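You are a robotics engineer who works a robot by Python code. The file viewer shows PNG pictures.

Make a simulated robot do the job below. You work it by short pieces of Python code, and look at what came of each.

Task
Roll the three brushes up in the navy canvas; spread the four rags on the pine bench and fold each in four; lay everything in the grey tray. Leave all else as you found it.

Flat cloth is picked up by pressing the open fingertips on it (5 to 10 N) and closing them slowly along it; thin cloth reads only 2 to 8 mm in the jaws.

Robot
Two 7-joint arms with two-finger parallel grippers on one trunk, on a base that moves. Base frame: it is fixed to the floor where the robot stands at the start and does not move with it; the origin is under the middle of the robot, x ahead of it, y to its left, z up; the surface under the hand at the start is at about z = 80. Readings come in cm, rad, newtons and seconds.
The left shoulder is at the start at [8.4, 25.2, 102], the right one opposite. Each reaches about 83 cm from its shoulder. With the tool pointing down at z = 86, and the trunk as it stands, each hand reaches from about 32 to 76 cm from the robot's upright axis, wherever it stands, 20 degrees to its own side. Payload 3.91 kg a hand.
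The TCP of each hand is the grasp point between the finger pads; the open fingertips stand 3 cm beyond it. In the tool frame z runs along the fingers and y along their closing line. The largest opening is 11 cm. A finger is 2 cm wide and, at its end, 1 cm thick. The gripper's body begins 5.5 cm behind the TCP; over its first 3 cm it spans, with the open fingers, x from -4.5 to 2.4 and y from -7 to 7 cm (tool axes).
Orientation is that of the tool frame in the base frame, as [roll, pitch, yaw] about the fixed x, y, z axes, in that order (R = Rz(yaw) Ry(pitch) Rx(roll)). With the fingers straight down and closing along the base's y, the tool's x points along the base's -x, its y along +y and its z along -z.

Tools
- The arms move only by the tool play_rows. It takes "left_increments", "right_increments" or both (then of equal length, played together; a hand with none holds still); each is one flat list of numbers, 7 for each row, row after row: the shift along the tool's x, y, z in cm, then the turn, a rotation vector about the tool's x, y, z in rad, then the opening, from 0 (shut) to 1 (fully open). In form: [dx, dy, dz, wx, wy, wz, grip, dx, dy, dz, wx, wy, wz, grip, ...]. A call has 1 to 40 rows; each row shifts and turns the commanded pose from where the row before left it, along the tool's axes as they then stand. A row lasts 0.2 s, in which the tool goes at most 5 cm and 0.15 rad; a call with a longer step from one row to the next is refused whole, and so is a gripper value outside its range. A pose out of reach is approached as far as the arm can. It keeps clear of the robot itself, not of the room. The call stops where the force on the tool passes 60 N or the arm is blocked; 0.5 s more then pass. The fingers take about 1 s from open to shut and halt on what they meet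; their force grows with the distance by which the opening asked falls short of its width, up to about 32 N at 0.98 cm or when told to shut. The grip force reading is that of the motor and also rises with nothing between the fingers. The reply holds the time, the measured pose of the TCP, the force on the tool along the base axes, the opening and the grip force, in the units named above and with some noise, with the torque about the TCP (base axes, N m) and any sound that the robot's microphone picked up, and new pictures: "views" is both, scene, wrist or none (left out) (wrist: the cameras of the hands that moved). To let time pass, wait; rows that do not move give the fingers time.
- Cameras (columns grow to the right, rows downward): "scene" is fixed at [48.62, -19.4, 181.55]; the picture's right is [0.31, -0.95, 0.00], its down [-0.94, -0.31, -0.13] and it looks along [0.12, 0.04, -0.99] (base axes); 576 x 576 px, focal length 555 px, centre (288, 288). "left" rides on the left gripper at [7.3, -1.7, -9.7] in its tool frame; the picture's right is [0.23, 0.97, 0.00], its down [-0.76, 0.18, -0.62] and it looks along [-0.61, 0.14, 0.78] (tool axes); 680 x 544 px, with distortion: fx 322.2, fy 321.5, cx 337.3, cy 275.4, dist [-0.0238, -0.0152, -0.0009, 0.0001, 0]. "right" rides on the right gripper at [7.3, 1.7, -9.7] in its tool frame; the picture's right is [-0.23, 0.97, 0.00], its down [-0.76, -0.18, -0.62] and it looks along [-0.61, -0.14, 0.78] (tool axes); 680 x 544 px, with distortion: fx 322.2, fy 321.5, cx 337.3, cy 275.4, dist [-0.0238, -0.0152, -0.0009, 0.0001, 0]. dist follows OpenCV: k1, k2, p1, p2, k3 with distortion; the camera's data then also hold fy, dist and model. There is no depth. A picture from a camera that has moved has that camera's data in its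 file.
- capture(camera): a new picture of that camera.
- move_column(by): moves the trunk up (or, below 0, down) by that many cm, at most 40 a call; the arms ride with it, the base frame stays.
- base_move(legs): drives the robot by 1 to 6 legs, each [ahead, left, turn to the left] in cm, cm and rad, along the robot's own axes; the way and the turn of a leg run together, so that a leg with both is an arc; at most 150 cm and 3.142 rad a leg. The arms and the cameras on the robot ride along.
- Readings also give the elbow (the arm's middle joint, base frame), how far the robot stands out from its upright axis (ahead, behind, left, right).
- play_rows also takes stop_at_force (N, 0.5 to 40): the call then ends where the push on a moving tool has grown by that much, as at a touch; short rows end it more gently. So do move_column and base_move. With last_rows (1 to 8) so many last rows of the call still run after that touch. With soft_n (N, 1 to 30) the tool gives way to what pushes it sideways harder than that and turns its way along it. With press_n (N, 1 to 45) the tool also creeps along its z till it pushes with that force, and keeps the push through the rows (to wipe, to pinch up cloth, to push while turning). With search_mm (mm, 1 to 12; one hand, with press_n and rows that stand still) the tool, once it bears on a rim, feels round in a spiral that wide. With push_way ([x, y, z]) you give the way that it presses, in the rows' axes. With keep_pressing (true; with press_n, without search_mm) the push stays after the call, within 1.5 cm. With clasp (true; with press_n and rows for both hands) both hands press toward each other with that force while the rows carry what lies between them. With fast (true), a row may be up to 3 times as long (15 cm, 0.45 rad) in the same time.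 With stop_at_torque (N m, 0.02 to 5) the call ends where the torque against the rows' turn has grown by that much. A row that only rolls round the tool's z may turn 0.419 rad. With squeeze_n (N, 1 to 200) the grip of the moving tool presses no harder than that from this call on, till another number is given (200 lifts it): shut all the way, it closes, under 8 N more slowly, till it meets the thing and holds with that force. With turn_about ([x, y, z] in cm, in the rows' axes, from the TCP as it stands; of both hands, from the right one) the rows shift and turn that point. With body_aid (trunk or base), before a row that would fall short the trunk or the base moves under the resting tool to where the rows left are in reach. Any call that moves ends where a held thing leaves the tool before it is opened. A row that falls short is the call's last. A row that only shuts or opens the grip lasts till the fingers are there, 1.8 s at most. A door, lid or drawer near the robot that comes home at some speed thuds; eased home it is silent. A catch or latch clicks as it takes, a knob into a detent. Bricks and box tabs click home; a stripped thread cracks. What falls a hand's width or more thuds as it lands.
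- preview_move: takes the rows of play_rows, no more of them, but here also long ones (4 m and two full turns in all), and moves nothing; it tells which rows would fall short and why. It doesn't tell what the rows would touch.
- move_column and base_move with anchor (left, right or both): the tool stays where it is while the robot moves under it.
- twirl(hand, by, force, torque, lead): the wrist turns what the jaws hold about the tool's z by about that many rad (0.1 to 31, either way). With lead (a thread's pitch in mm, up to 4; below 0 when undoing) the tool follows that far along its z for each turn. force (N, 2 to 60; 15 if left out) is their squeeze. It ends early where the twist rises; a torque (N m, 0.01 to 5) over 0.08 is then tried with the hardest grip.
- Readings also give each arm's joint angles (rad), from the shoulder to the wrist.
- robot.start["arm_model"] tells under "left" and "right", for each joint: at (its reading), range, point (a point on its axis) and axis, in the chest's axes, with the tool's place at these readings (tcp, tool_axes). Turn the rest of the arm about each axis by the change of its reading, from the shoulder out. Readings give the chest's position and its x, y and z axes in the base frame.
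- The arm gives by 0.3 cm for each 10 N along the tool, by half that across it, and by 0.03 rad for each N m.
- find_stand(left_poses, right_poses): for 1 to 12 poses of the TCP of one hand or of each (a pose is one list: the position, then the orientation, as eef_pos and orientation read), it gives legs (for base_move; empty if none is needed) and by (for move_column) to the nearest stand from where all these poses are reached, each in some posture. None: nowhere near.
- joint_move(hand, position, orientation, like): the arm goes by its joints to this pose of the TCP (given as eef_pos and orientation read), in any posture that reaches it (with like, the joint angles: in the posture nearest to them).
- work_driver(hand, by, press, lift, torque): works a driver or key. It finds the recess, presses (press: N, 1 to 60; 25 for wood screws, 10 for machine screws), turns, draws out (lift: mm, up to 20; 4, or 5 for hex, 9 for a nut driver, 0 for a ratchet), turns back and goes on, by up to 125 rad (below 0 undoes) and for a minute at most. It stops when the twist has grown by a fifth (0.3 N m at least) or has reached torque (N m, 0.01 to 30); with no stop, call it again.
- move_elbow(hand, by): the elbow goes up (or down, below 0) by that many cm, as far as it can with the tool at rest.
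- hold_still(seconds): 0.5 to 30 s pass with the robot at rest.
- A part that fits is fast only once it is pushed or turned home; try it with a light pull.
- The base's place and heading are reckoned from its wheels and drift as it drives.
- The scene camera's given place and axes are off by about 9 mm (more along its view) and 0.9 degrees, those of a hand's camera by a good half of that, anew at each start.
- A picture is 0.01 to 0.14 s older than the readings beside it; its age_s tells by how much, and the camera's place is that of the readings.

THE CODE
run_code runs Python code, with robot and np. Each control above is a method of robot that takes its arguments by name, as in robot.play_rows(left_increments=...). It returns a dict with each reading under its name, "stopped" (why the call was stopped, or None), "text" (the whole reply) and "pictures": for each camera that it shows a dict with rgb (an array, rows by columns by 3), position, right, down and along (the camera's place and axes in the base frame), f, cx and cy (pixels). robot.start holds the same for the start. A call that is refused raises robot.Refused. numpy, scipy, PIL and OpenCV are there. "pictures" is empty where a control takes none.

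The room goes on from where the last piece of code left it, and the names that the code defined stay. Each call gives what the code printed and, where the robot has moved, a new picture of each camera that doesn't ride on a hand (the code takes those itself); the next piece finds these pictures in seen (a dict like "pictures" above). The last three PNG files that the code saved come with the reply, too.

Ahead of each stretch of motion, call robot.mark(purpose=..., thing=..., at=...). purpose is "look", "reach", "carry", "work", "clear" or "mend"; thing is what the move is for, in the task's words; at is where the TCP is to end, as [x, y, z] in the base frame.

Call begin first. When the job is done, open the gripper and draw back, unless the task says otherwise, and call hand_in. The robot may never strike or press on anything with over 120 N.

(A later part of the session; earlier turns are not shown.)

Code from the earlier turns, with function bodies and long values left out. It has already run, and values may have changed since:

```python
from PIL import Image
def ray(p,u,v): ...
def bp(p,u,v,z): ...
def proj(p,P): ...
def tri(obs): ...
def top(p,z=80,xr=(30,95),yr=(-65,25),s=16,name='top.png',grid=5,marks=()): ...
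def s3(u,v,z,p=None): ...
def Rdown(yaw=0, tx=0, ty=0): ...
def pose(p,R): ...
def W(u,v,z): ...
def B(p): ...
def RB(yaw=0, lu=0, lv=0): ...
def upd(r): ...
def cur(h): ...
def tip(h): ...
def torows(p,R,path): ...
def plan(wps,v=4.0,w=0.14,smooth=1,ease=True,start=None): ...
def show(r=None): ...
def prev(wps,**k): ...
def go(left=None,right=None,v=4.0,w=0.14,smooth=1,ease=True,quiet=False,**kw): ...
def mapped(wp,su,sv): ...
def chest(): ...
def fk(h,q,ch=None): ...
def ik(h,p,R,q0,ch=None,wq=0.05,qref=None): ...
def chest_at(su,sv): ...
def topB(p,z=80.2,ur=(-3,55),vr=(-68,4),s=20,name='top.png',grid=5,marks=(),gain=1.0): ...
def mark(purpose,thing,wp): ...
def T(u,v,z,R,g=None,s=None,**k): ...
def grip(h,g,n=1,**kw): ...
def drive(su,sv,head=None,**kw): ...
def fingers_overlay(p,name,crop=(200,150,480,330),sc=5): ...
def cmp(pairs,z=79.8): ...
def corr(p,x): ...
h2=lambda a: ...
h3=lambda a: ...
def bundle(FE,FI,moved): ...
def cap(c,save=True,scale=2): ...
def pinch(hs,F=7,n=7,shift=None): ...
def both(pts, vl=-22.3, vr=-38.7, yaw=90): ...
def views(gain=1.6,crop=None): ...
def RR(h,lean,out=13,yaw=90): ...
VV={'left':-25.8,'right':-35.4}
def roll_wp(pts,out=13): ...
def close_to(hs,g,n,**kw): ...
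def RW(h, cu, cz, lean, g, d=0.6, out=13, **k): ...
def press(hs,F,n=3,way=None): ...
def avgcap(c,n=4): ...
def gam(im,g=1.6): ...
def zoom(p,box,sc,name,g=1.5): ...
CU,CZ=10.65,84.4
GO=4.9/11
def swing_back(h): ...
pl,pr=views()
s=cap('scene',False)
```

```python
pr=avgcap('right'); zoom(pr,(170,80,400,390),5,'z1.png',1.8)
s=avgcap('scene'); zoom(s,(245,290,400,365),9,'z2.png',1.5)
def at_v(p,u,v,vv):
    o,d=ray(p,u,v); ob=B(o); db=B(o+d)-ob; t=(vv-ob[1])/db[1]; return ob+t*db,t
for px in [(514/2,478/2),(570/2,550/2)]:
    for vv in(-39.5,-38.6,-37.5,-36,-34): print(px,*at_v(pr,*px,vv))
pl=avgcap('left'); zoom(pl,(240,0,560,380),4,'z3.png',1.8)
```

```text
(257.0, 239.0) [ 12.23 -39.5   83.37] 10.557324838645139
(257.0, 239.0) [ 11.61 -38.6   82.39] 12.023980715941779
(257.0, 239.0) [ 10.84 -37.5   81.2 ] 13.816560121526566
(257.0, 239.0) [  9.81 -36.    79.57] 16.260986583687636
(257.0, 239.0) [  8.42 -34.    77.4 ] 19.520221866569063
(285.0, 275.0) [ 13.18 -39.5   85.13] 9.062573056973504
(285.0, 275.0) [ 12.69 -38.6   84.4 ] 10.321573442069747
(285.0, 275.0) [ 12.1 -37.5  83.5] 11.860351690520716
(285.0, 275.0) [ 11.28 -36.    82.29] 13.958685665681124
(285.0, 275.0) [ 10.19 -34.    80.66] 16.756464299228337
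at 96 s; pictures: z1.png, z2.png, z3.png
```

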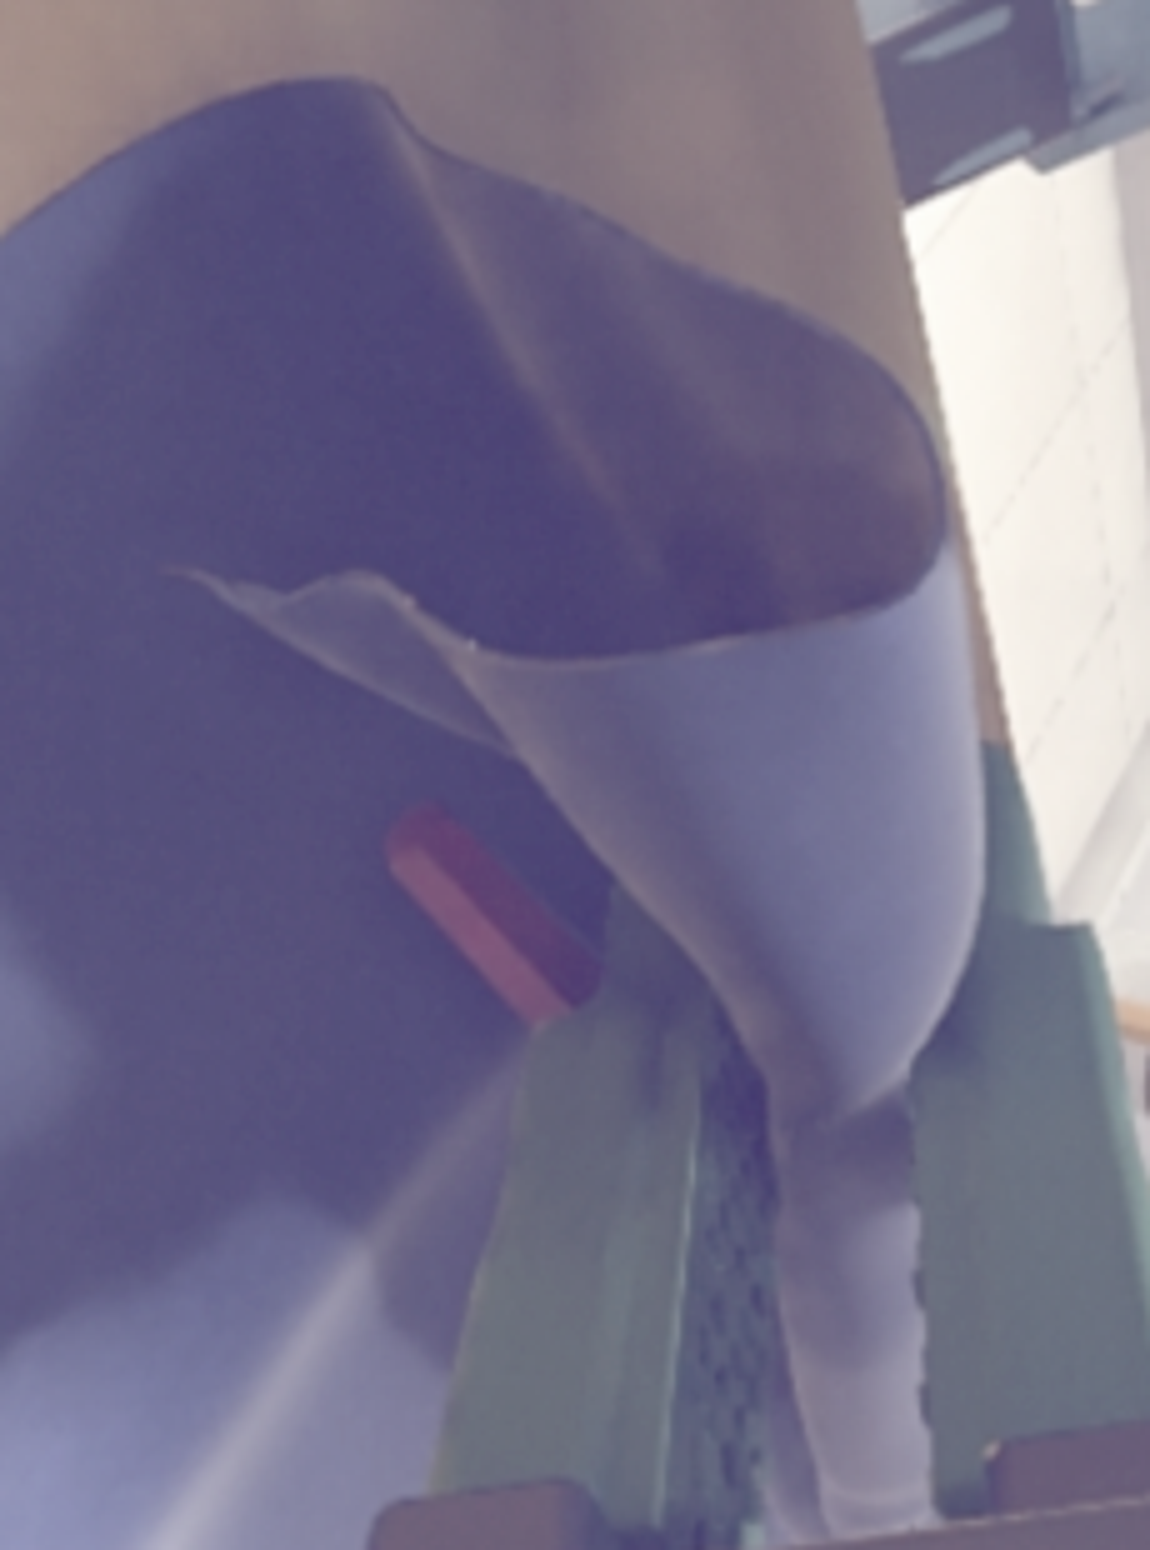

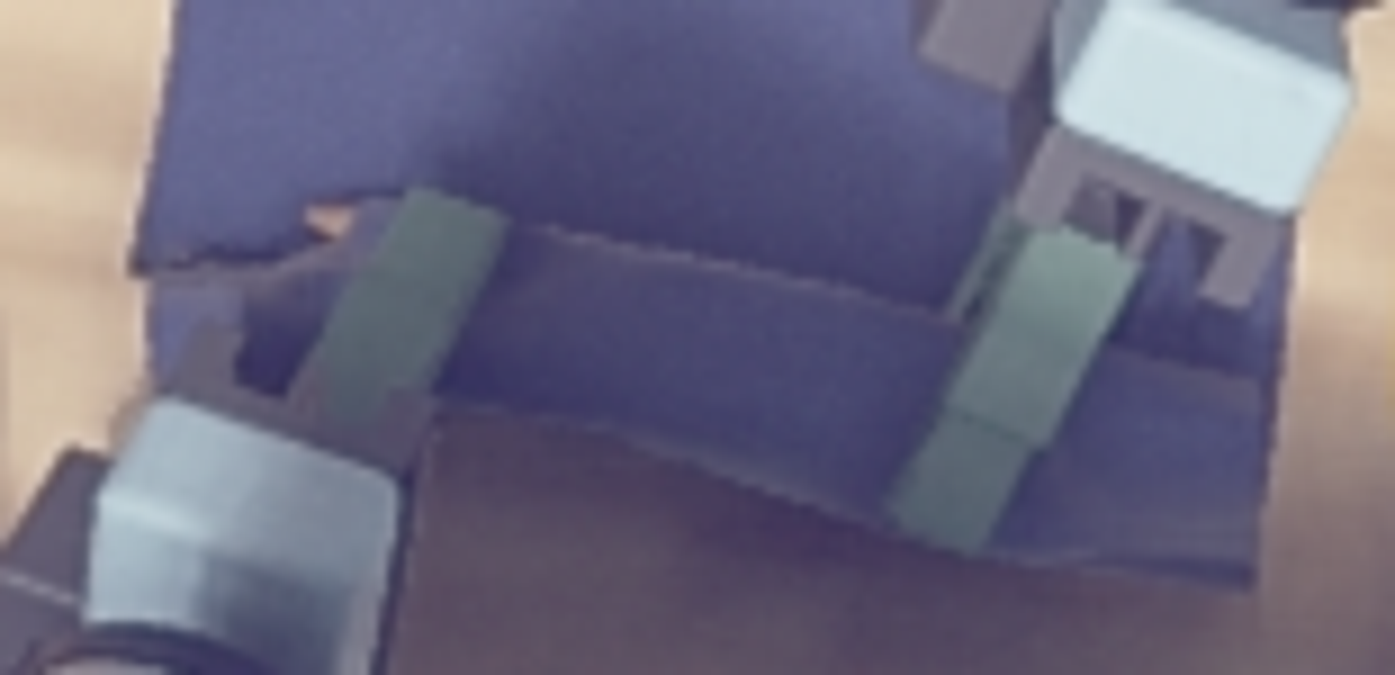

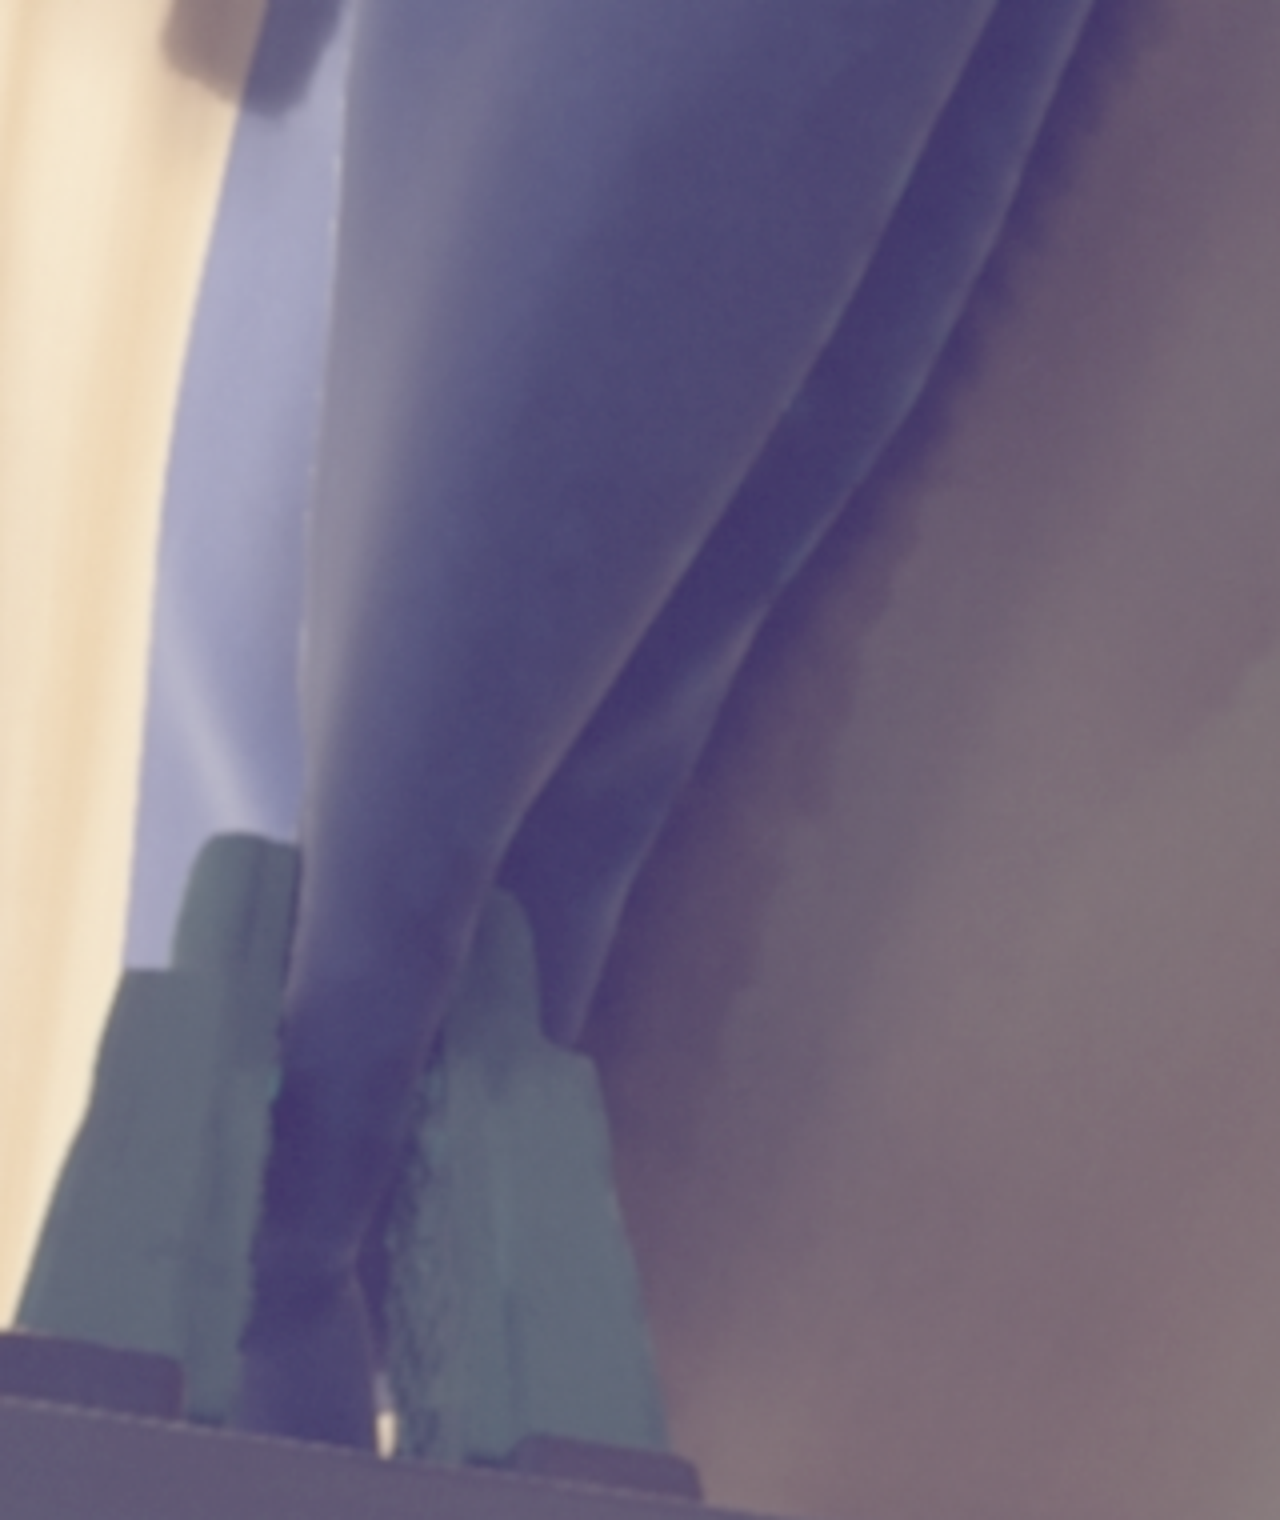

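```python
mark('clear','navy canvas',RW('right',10.4,84.5,55,GO,d=-2.6))
r=grip('right',3.6/11,squeeze_n=200)
go(right=[RW('right',10.4,84.5,60,3.6/11,d=0.0,s=0.9),RW('right',10.4,84.7,55,GO,d=-2.6,s=1.2)],v=2,w=0.14)
pl,pr=views()
s=cap('scene',False); topB(s,83,(-2,30),(-48,-12),30,gain=1.5,marks=[tip('left'),tip('right')]);
```

```text
L tip [ 12.09 -25.82  83.21] F [-0.3, 0.4, 0.5] w 1.27 gf 12.3 q [ 2.34  0.47 -1.91  2.39 -2.57  1.43  0.45] elb [  3.   8. 106.]
R tip [ 12.53 -35.4   86.31] F [0.3, -0.6, -0.2] w 4.92 gf 0.1 q [ 2.11  0.2  -1.53  0.92  2.39 -2.02 -0.52] elb [  5. -58. 100.]
t 98.8 stopped None
  > right joints allow a turn about the tool's z of: [3.665, -2.443]
at 99 s; pictures: scene, hands.png, top.png
```

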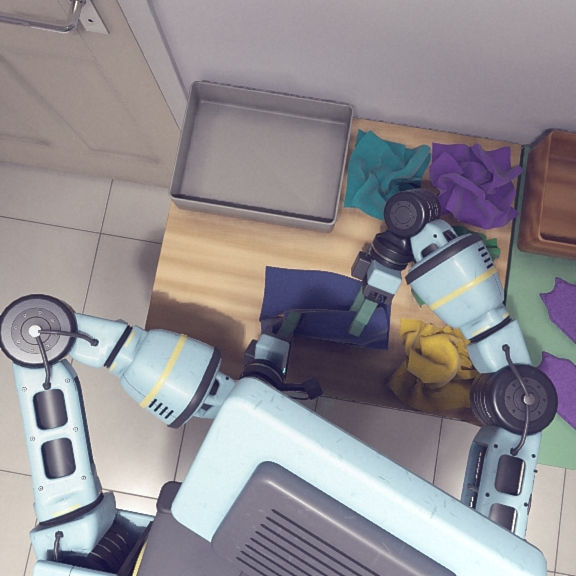

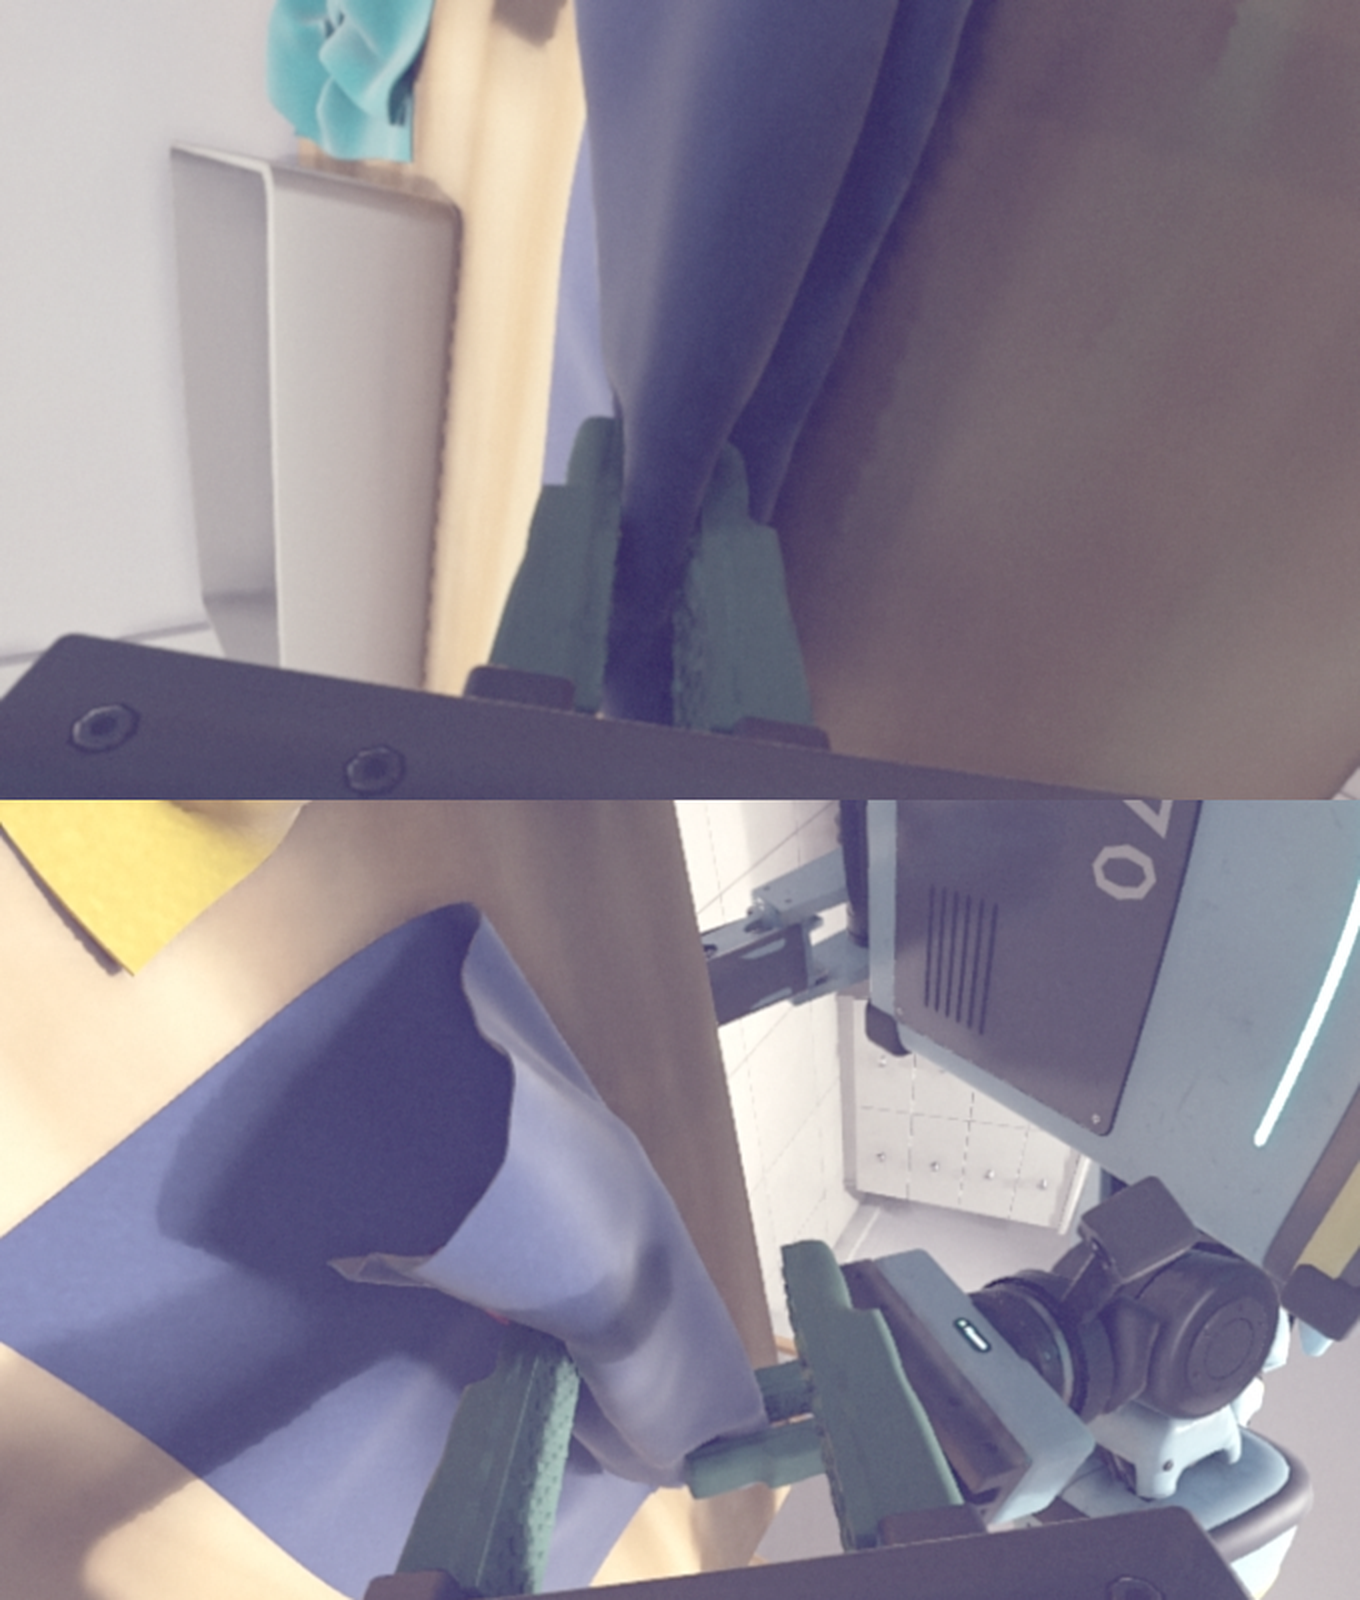

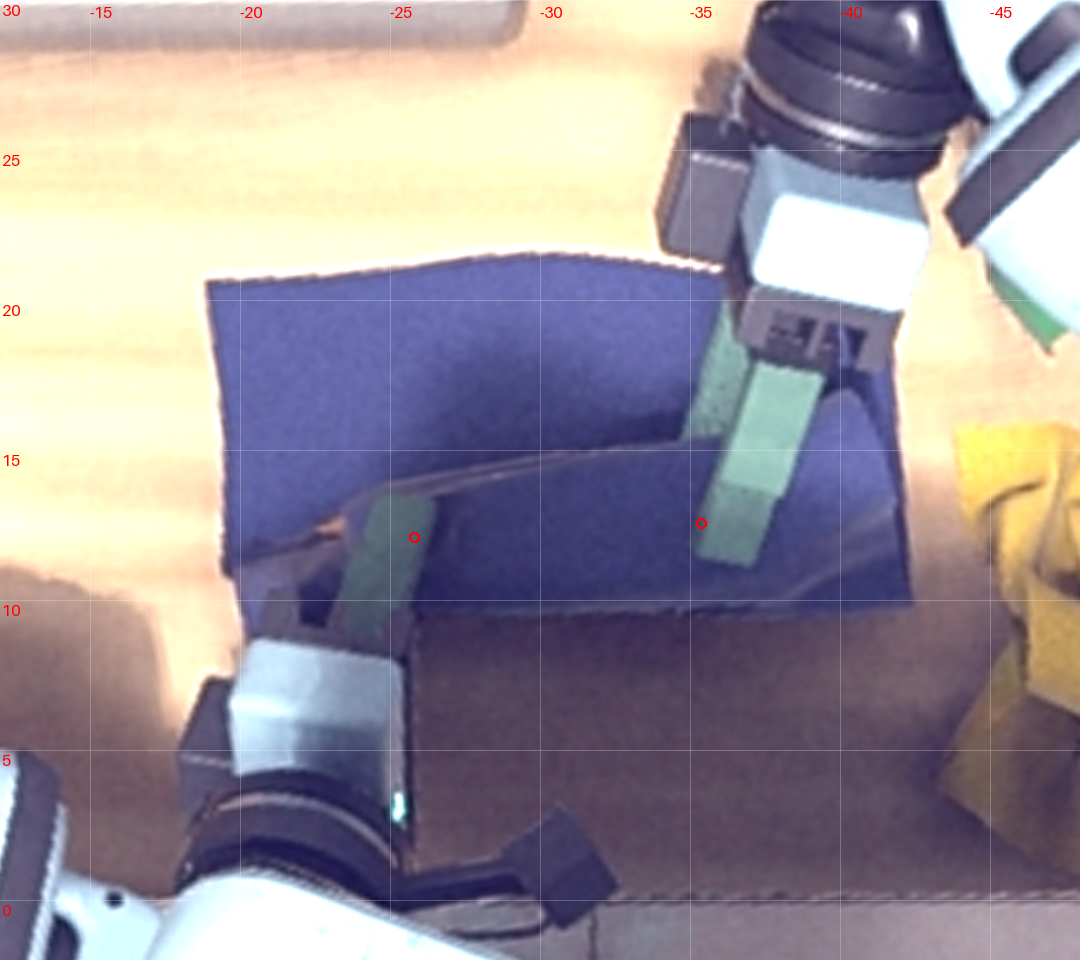

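```python
def FT(h,fu,fz,lean,w,**k):
    # pose by the front finger's inner tip
    t=np.radians(lean); return T(fu-w/2*np.cos(t),VV[h],fz+w/2*np.sin(t),RR(h,lean),w/11,**k)
wp=[FT('right',14.7,83.1,40,6.5),FT('right',15.8,82.6,20,8),FT('right',16.3,83.0,0,8.4)]
print(prev({'right':wp}))
mark('reach','navy canvas',RW('right',CU,CZ,-50,GO,d=1.9))
go(right=wp,v=1.5,w=0.13)
pl,pr=views()
s=cap('scene',False); topB(s,84,(-2,30),(-48,-12),30,gain=1.5,marks=[tip('left'),tip('right')]);
```

```text
every row is in reach
L tip [ 12.09 -25.81  83.22] F [-0.4, 0.6, 0.2] w 1.27 gf 12.6 q [ 2.35  0.47 -1.91  2.39 -2.57  1.43  0.45] elb [  3.   8. 106.]
R tip [ 12.05 -35.32  83.03] F [0.1, -0.1, 0.3] w 8.28 gf 0.1 q [ 2.29  0.54 -1.62  1.88  1.71 -1.32 -0.24] elb [  2. -70. 105.]
t 101.3 stopped None
  > right joints allow a turn about the tool's z of: [3.316, -2.618]
at 101 s; pictures: scene, hands.png, top.png
```

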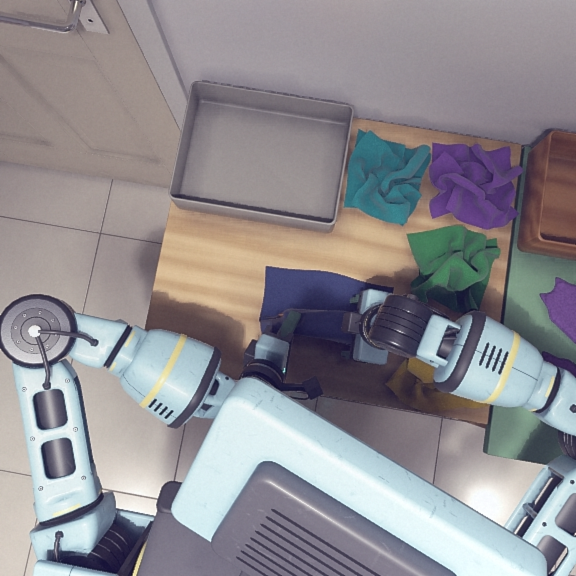

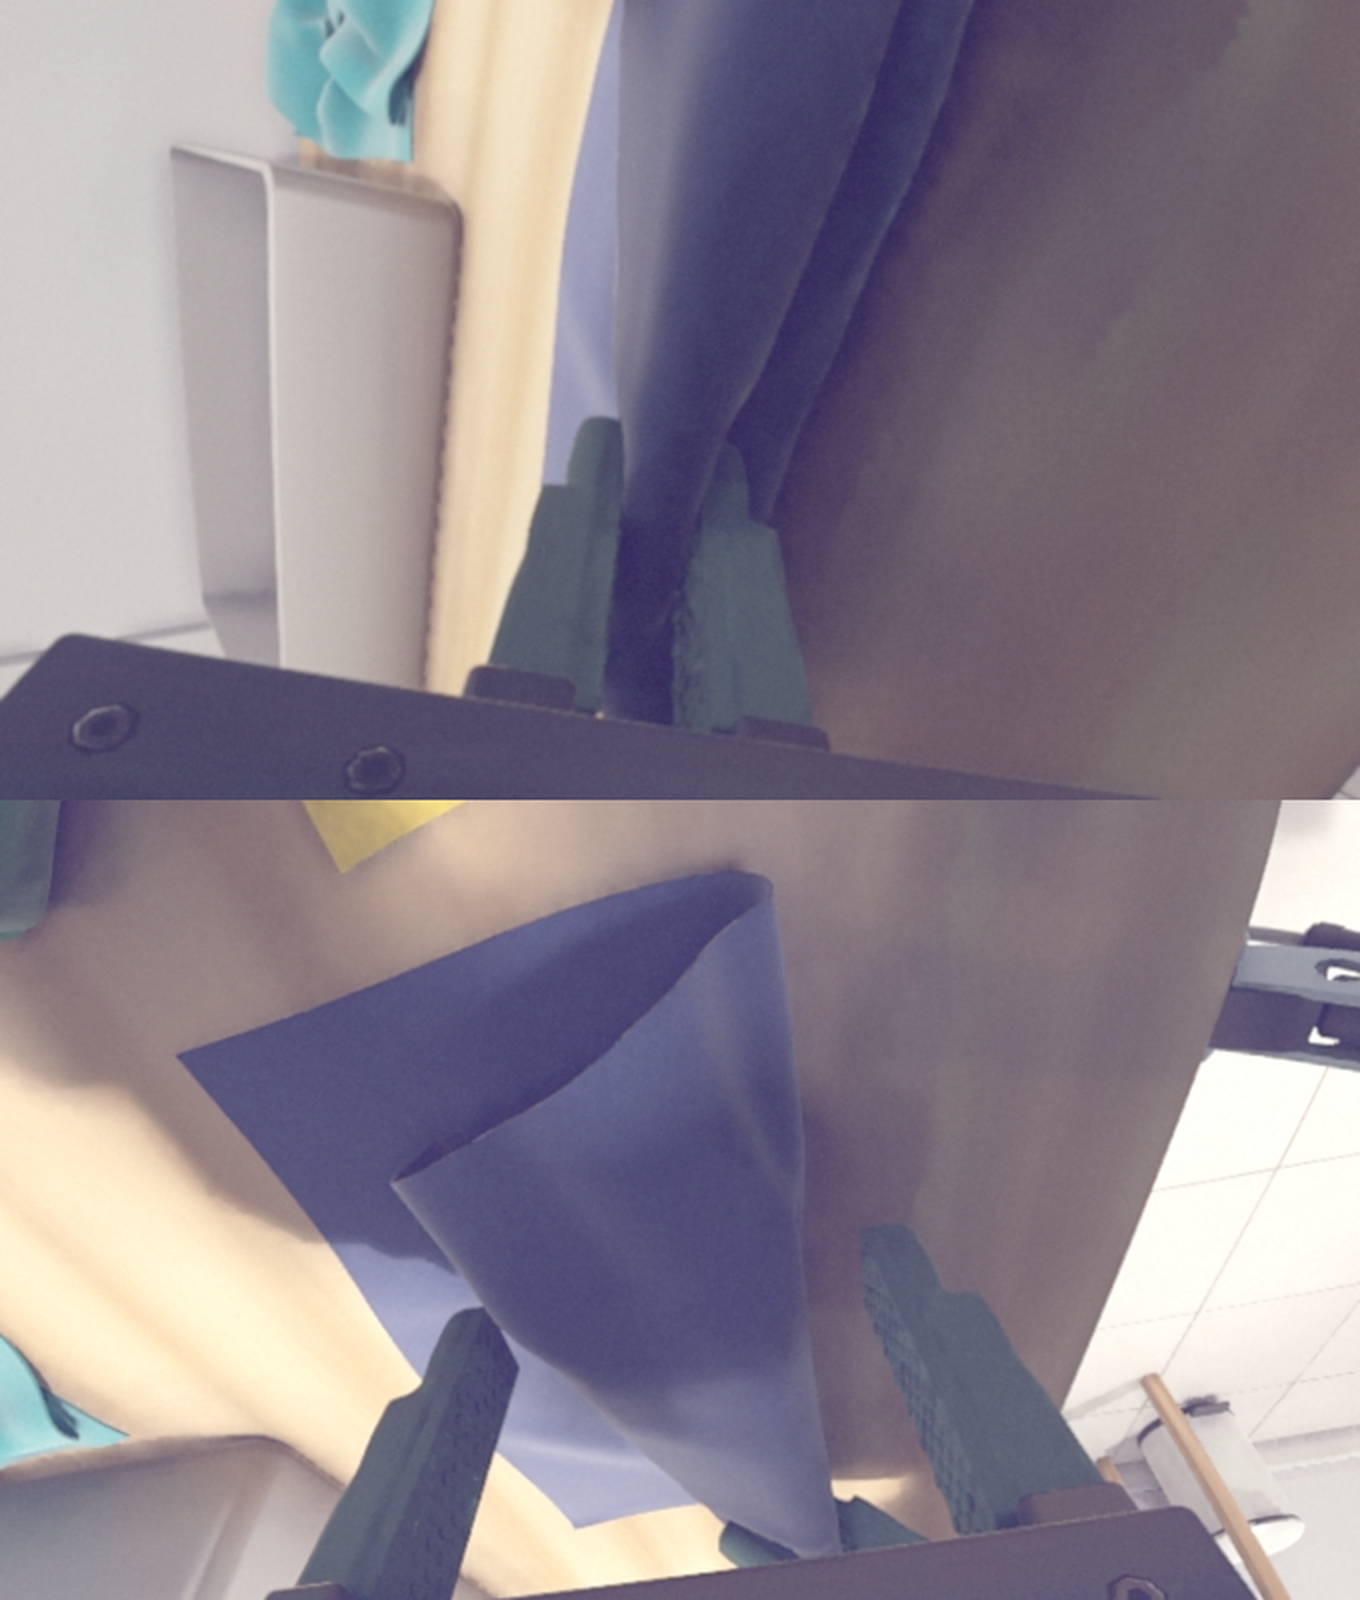

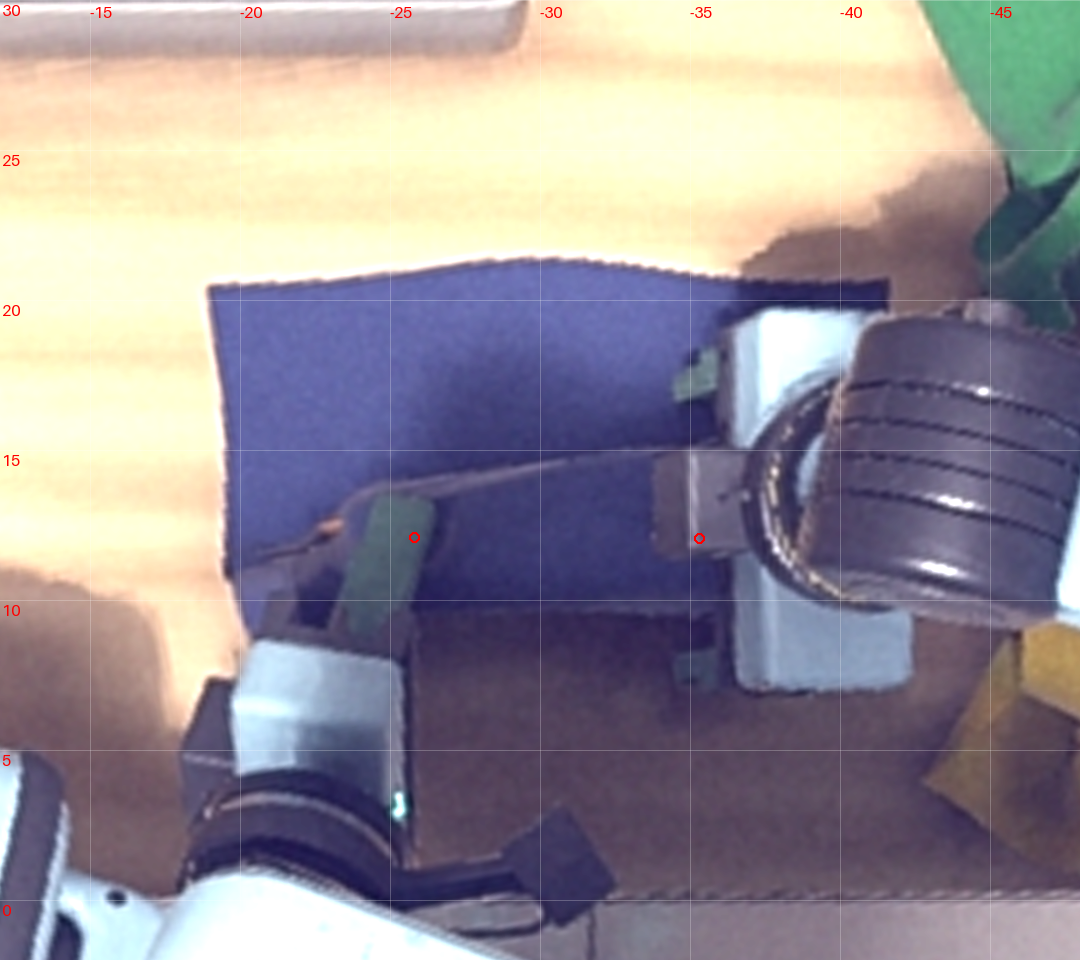

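```python
wl=[RW('left',10.55,84.4,-46,0,d=1.9),RW('left',9.5,84.0,-25,0,d=1.9),RW('left',8.3,83.25,0,0,d=1.9)]
wr=[T(12.05,VV['right'],80.5,RR('right',0),8.6/11),T(10.2,VV['right'],80.45,RR('right',0),6.6/11),T(8.45,VV['right'],80.45,RR('right',0),4.2/11)]
print(prev({'left':wl,'right':wr}))
mark('mend','navy canvas',wl[-1])
go(left=wl,right=wr,v=0.9,w=0.1)
pl,pr=views()
s=cap('scene',False); topB(s,82,(-2,30),(-48,-12),30,gain=1.5,marks=[tip('left'),tip('right')]);
```

```text
every row is in reach
L tip [  8.35 -25.83  81.31] F [-0.6, 0.6, 0.6] w 1.25 gf 11.7 q [ 2.32  0.52 -1.71  1.99 -1.45  1.23 -0.11] elb [  2.   9. 106.]
R tip [  8.48 -35.45  80.46] F [0.1, -0.1, 0.2] w 4.19 gf 0.0 q [ 2.26  0.57 -1.66  2.01  1.64 -1.27 -0.13] elb [  2. -70. 104.]
t 104.6 stopped None
  > left joints allow a turn about the tool's z of: [2.793, -3.142]
  > right joints allow a turn about the tool's z of: [3.142, -2.793]
at 105 s; pictures: scene, hands.png, top.png
```

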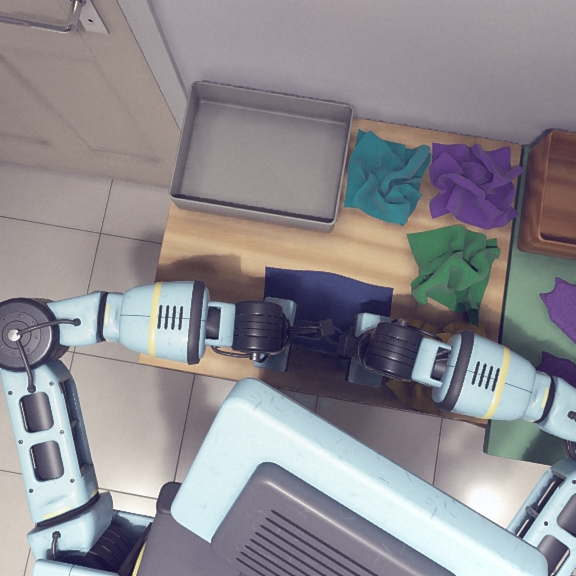

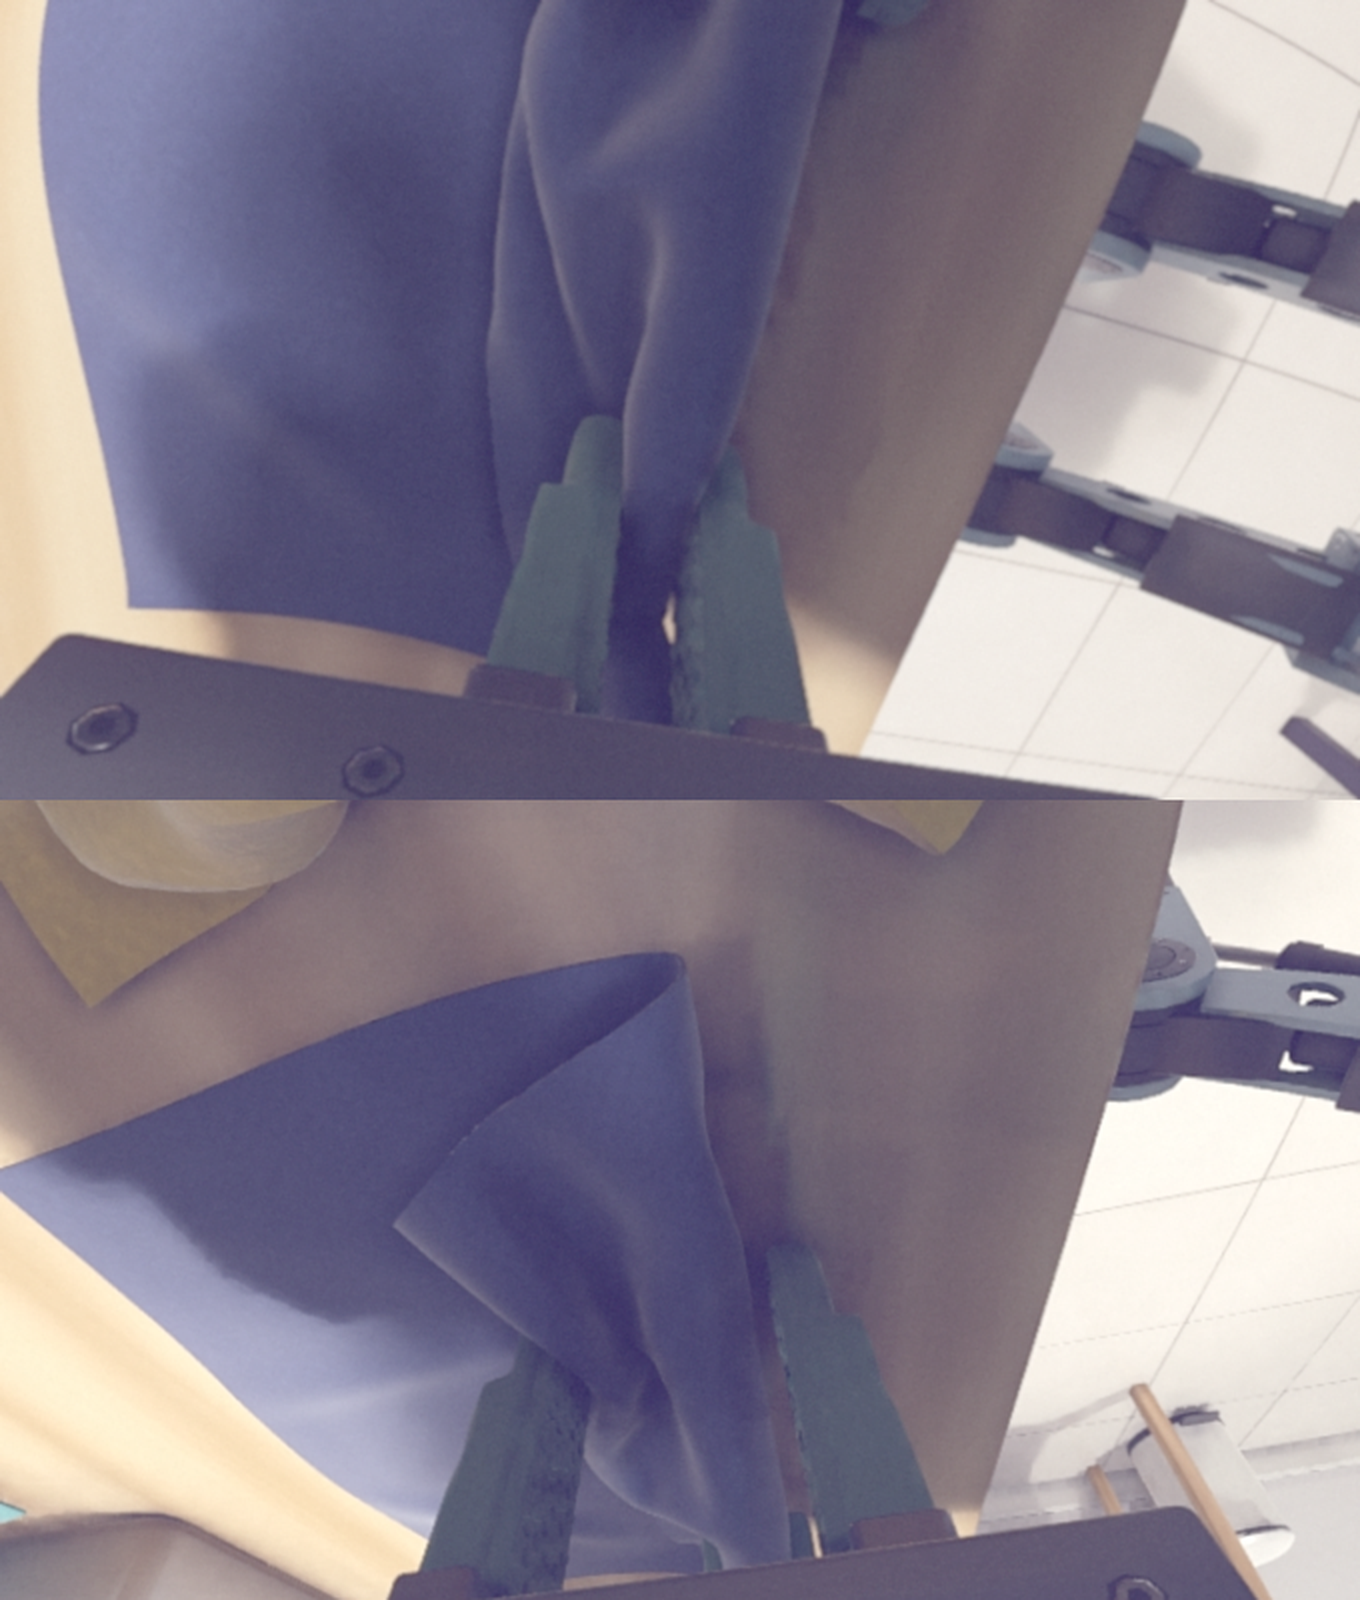

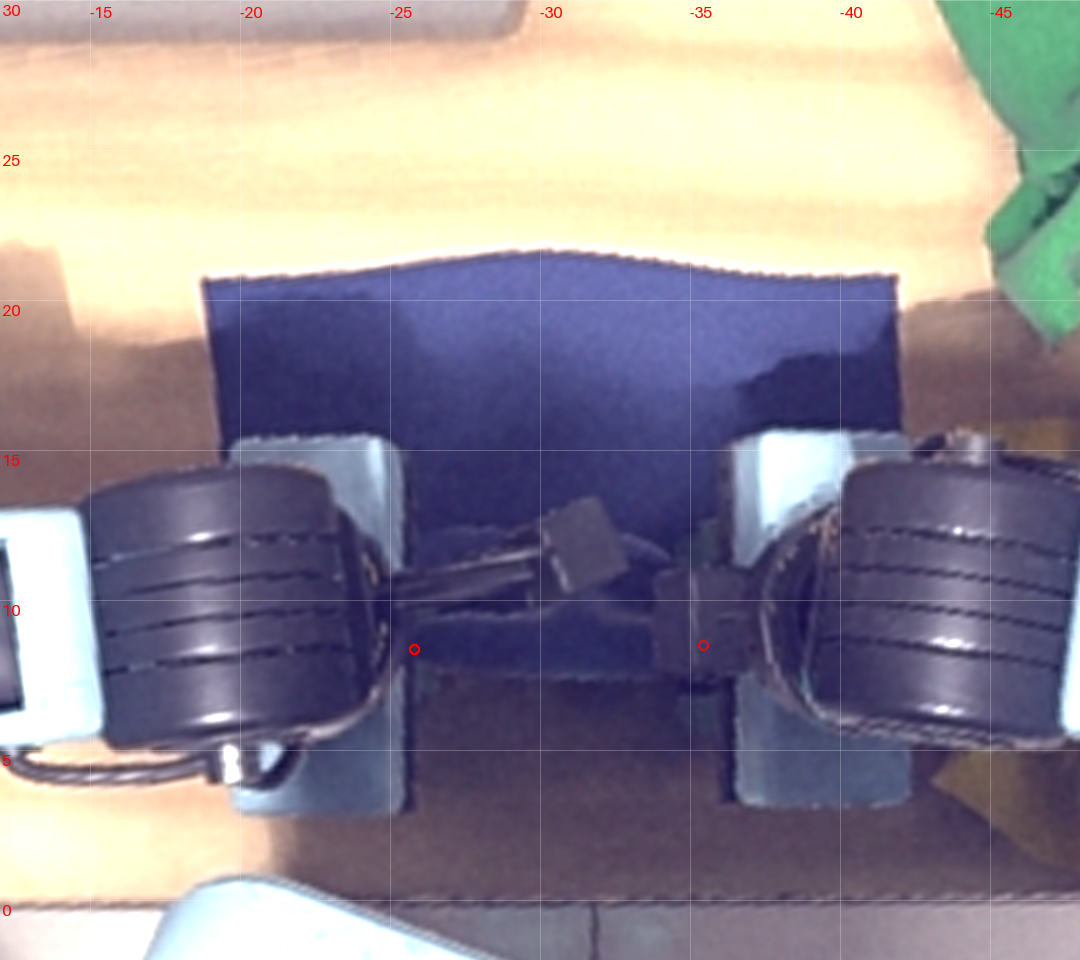

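```python
mark('clear','navy canvas',T(9,VV['left'],84.5,RR('left',0)))
grip('left',3.6/11,squeeze_n=200)
go(left=[T(8.6,VV['left'],85,RR('left',0),3.6/11)],right=[T(8.6,VV['right'],85.15,RR('right',0),4.2/11)],v=1.5)
pl,pr=views()
s=avgcap('scene'); topB(s,80.5,(-2,30),(-48,-12),30,gain=1.5,marks=[tip('left'),tip('right')]);
```

```text
L tip [  8.5  -25.76  85.06] F [-0.4, 0.3, 0.3] w 3.55 gf 0.0 q [ 2.39  0.52 -1.67  1.98 -1.37  1.27 -0.13] elb [  2.   9. 108.]
R tip [  8.63 -35.37  85.19] F [0.2, -0.2, 0.3] w 4.19 gf 0.0 q [ 2.33  0.57 -1.61  2.    1.75 -1.34 -0.15] elb [  1. -70. 106.]
t 106.8 stopped None
  > left joints allow a turn about the tool's z of: [2.793, -3.491]
  > right joints allow a turn about the tool's z of: [3.491, -2.793]
at 108 s; pictures: scene, hands.png, top.png
```

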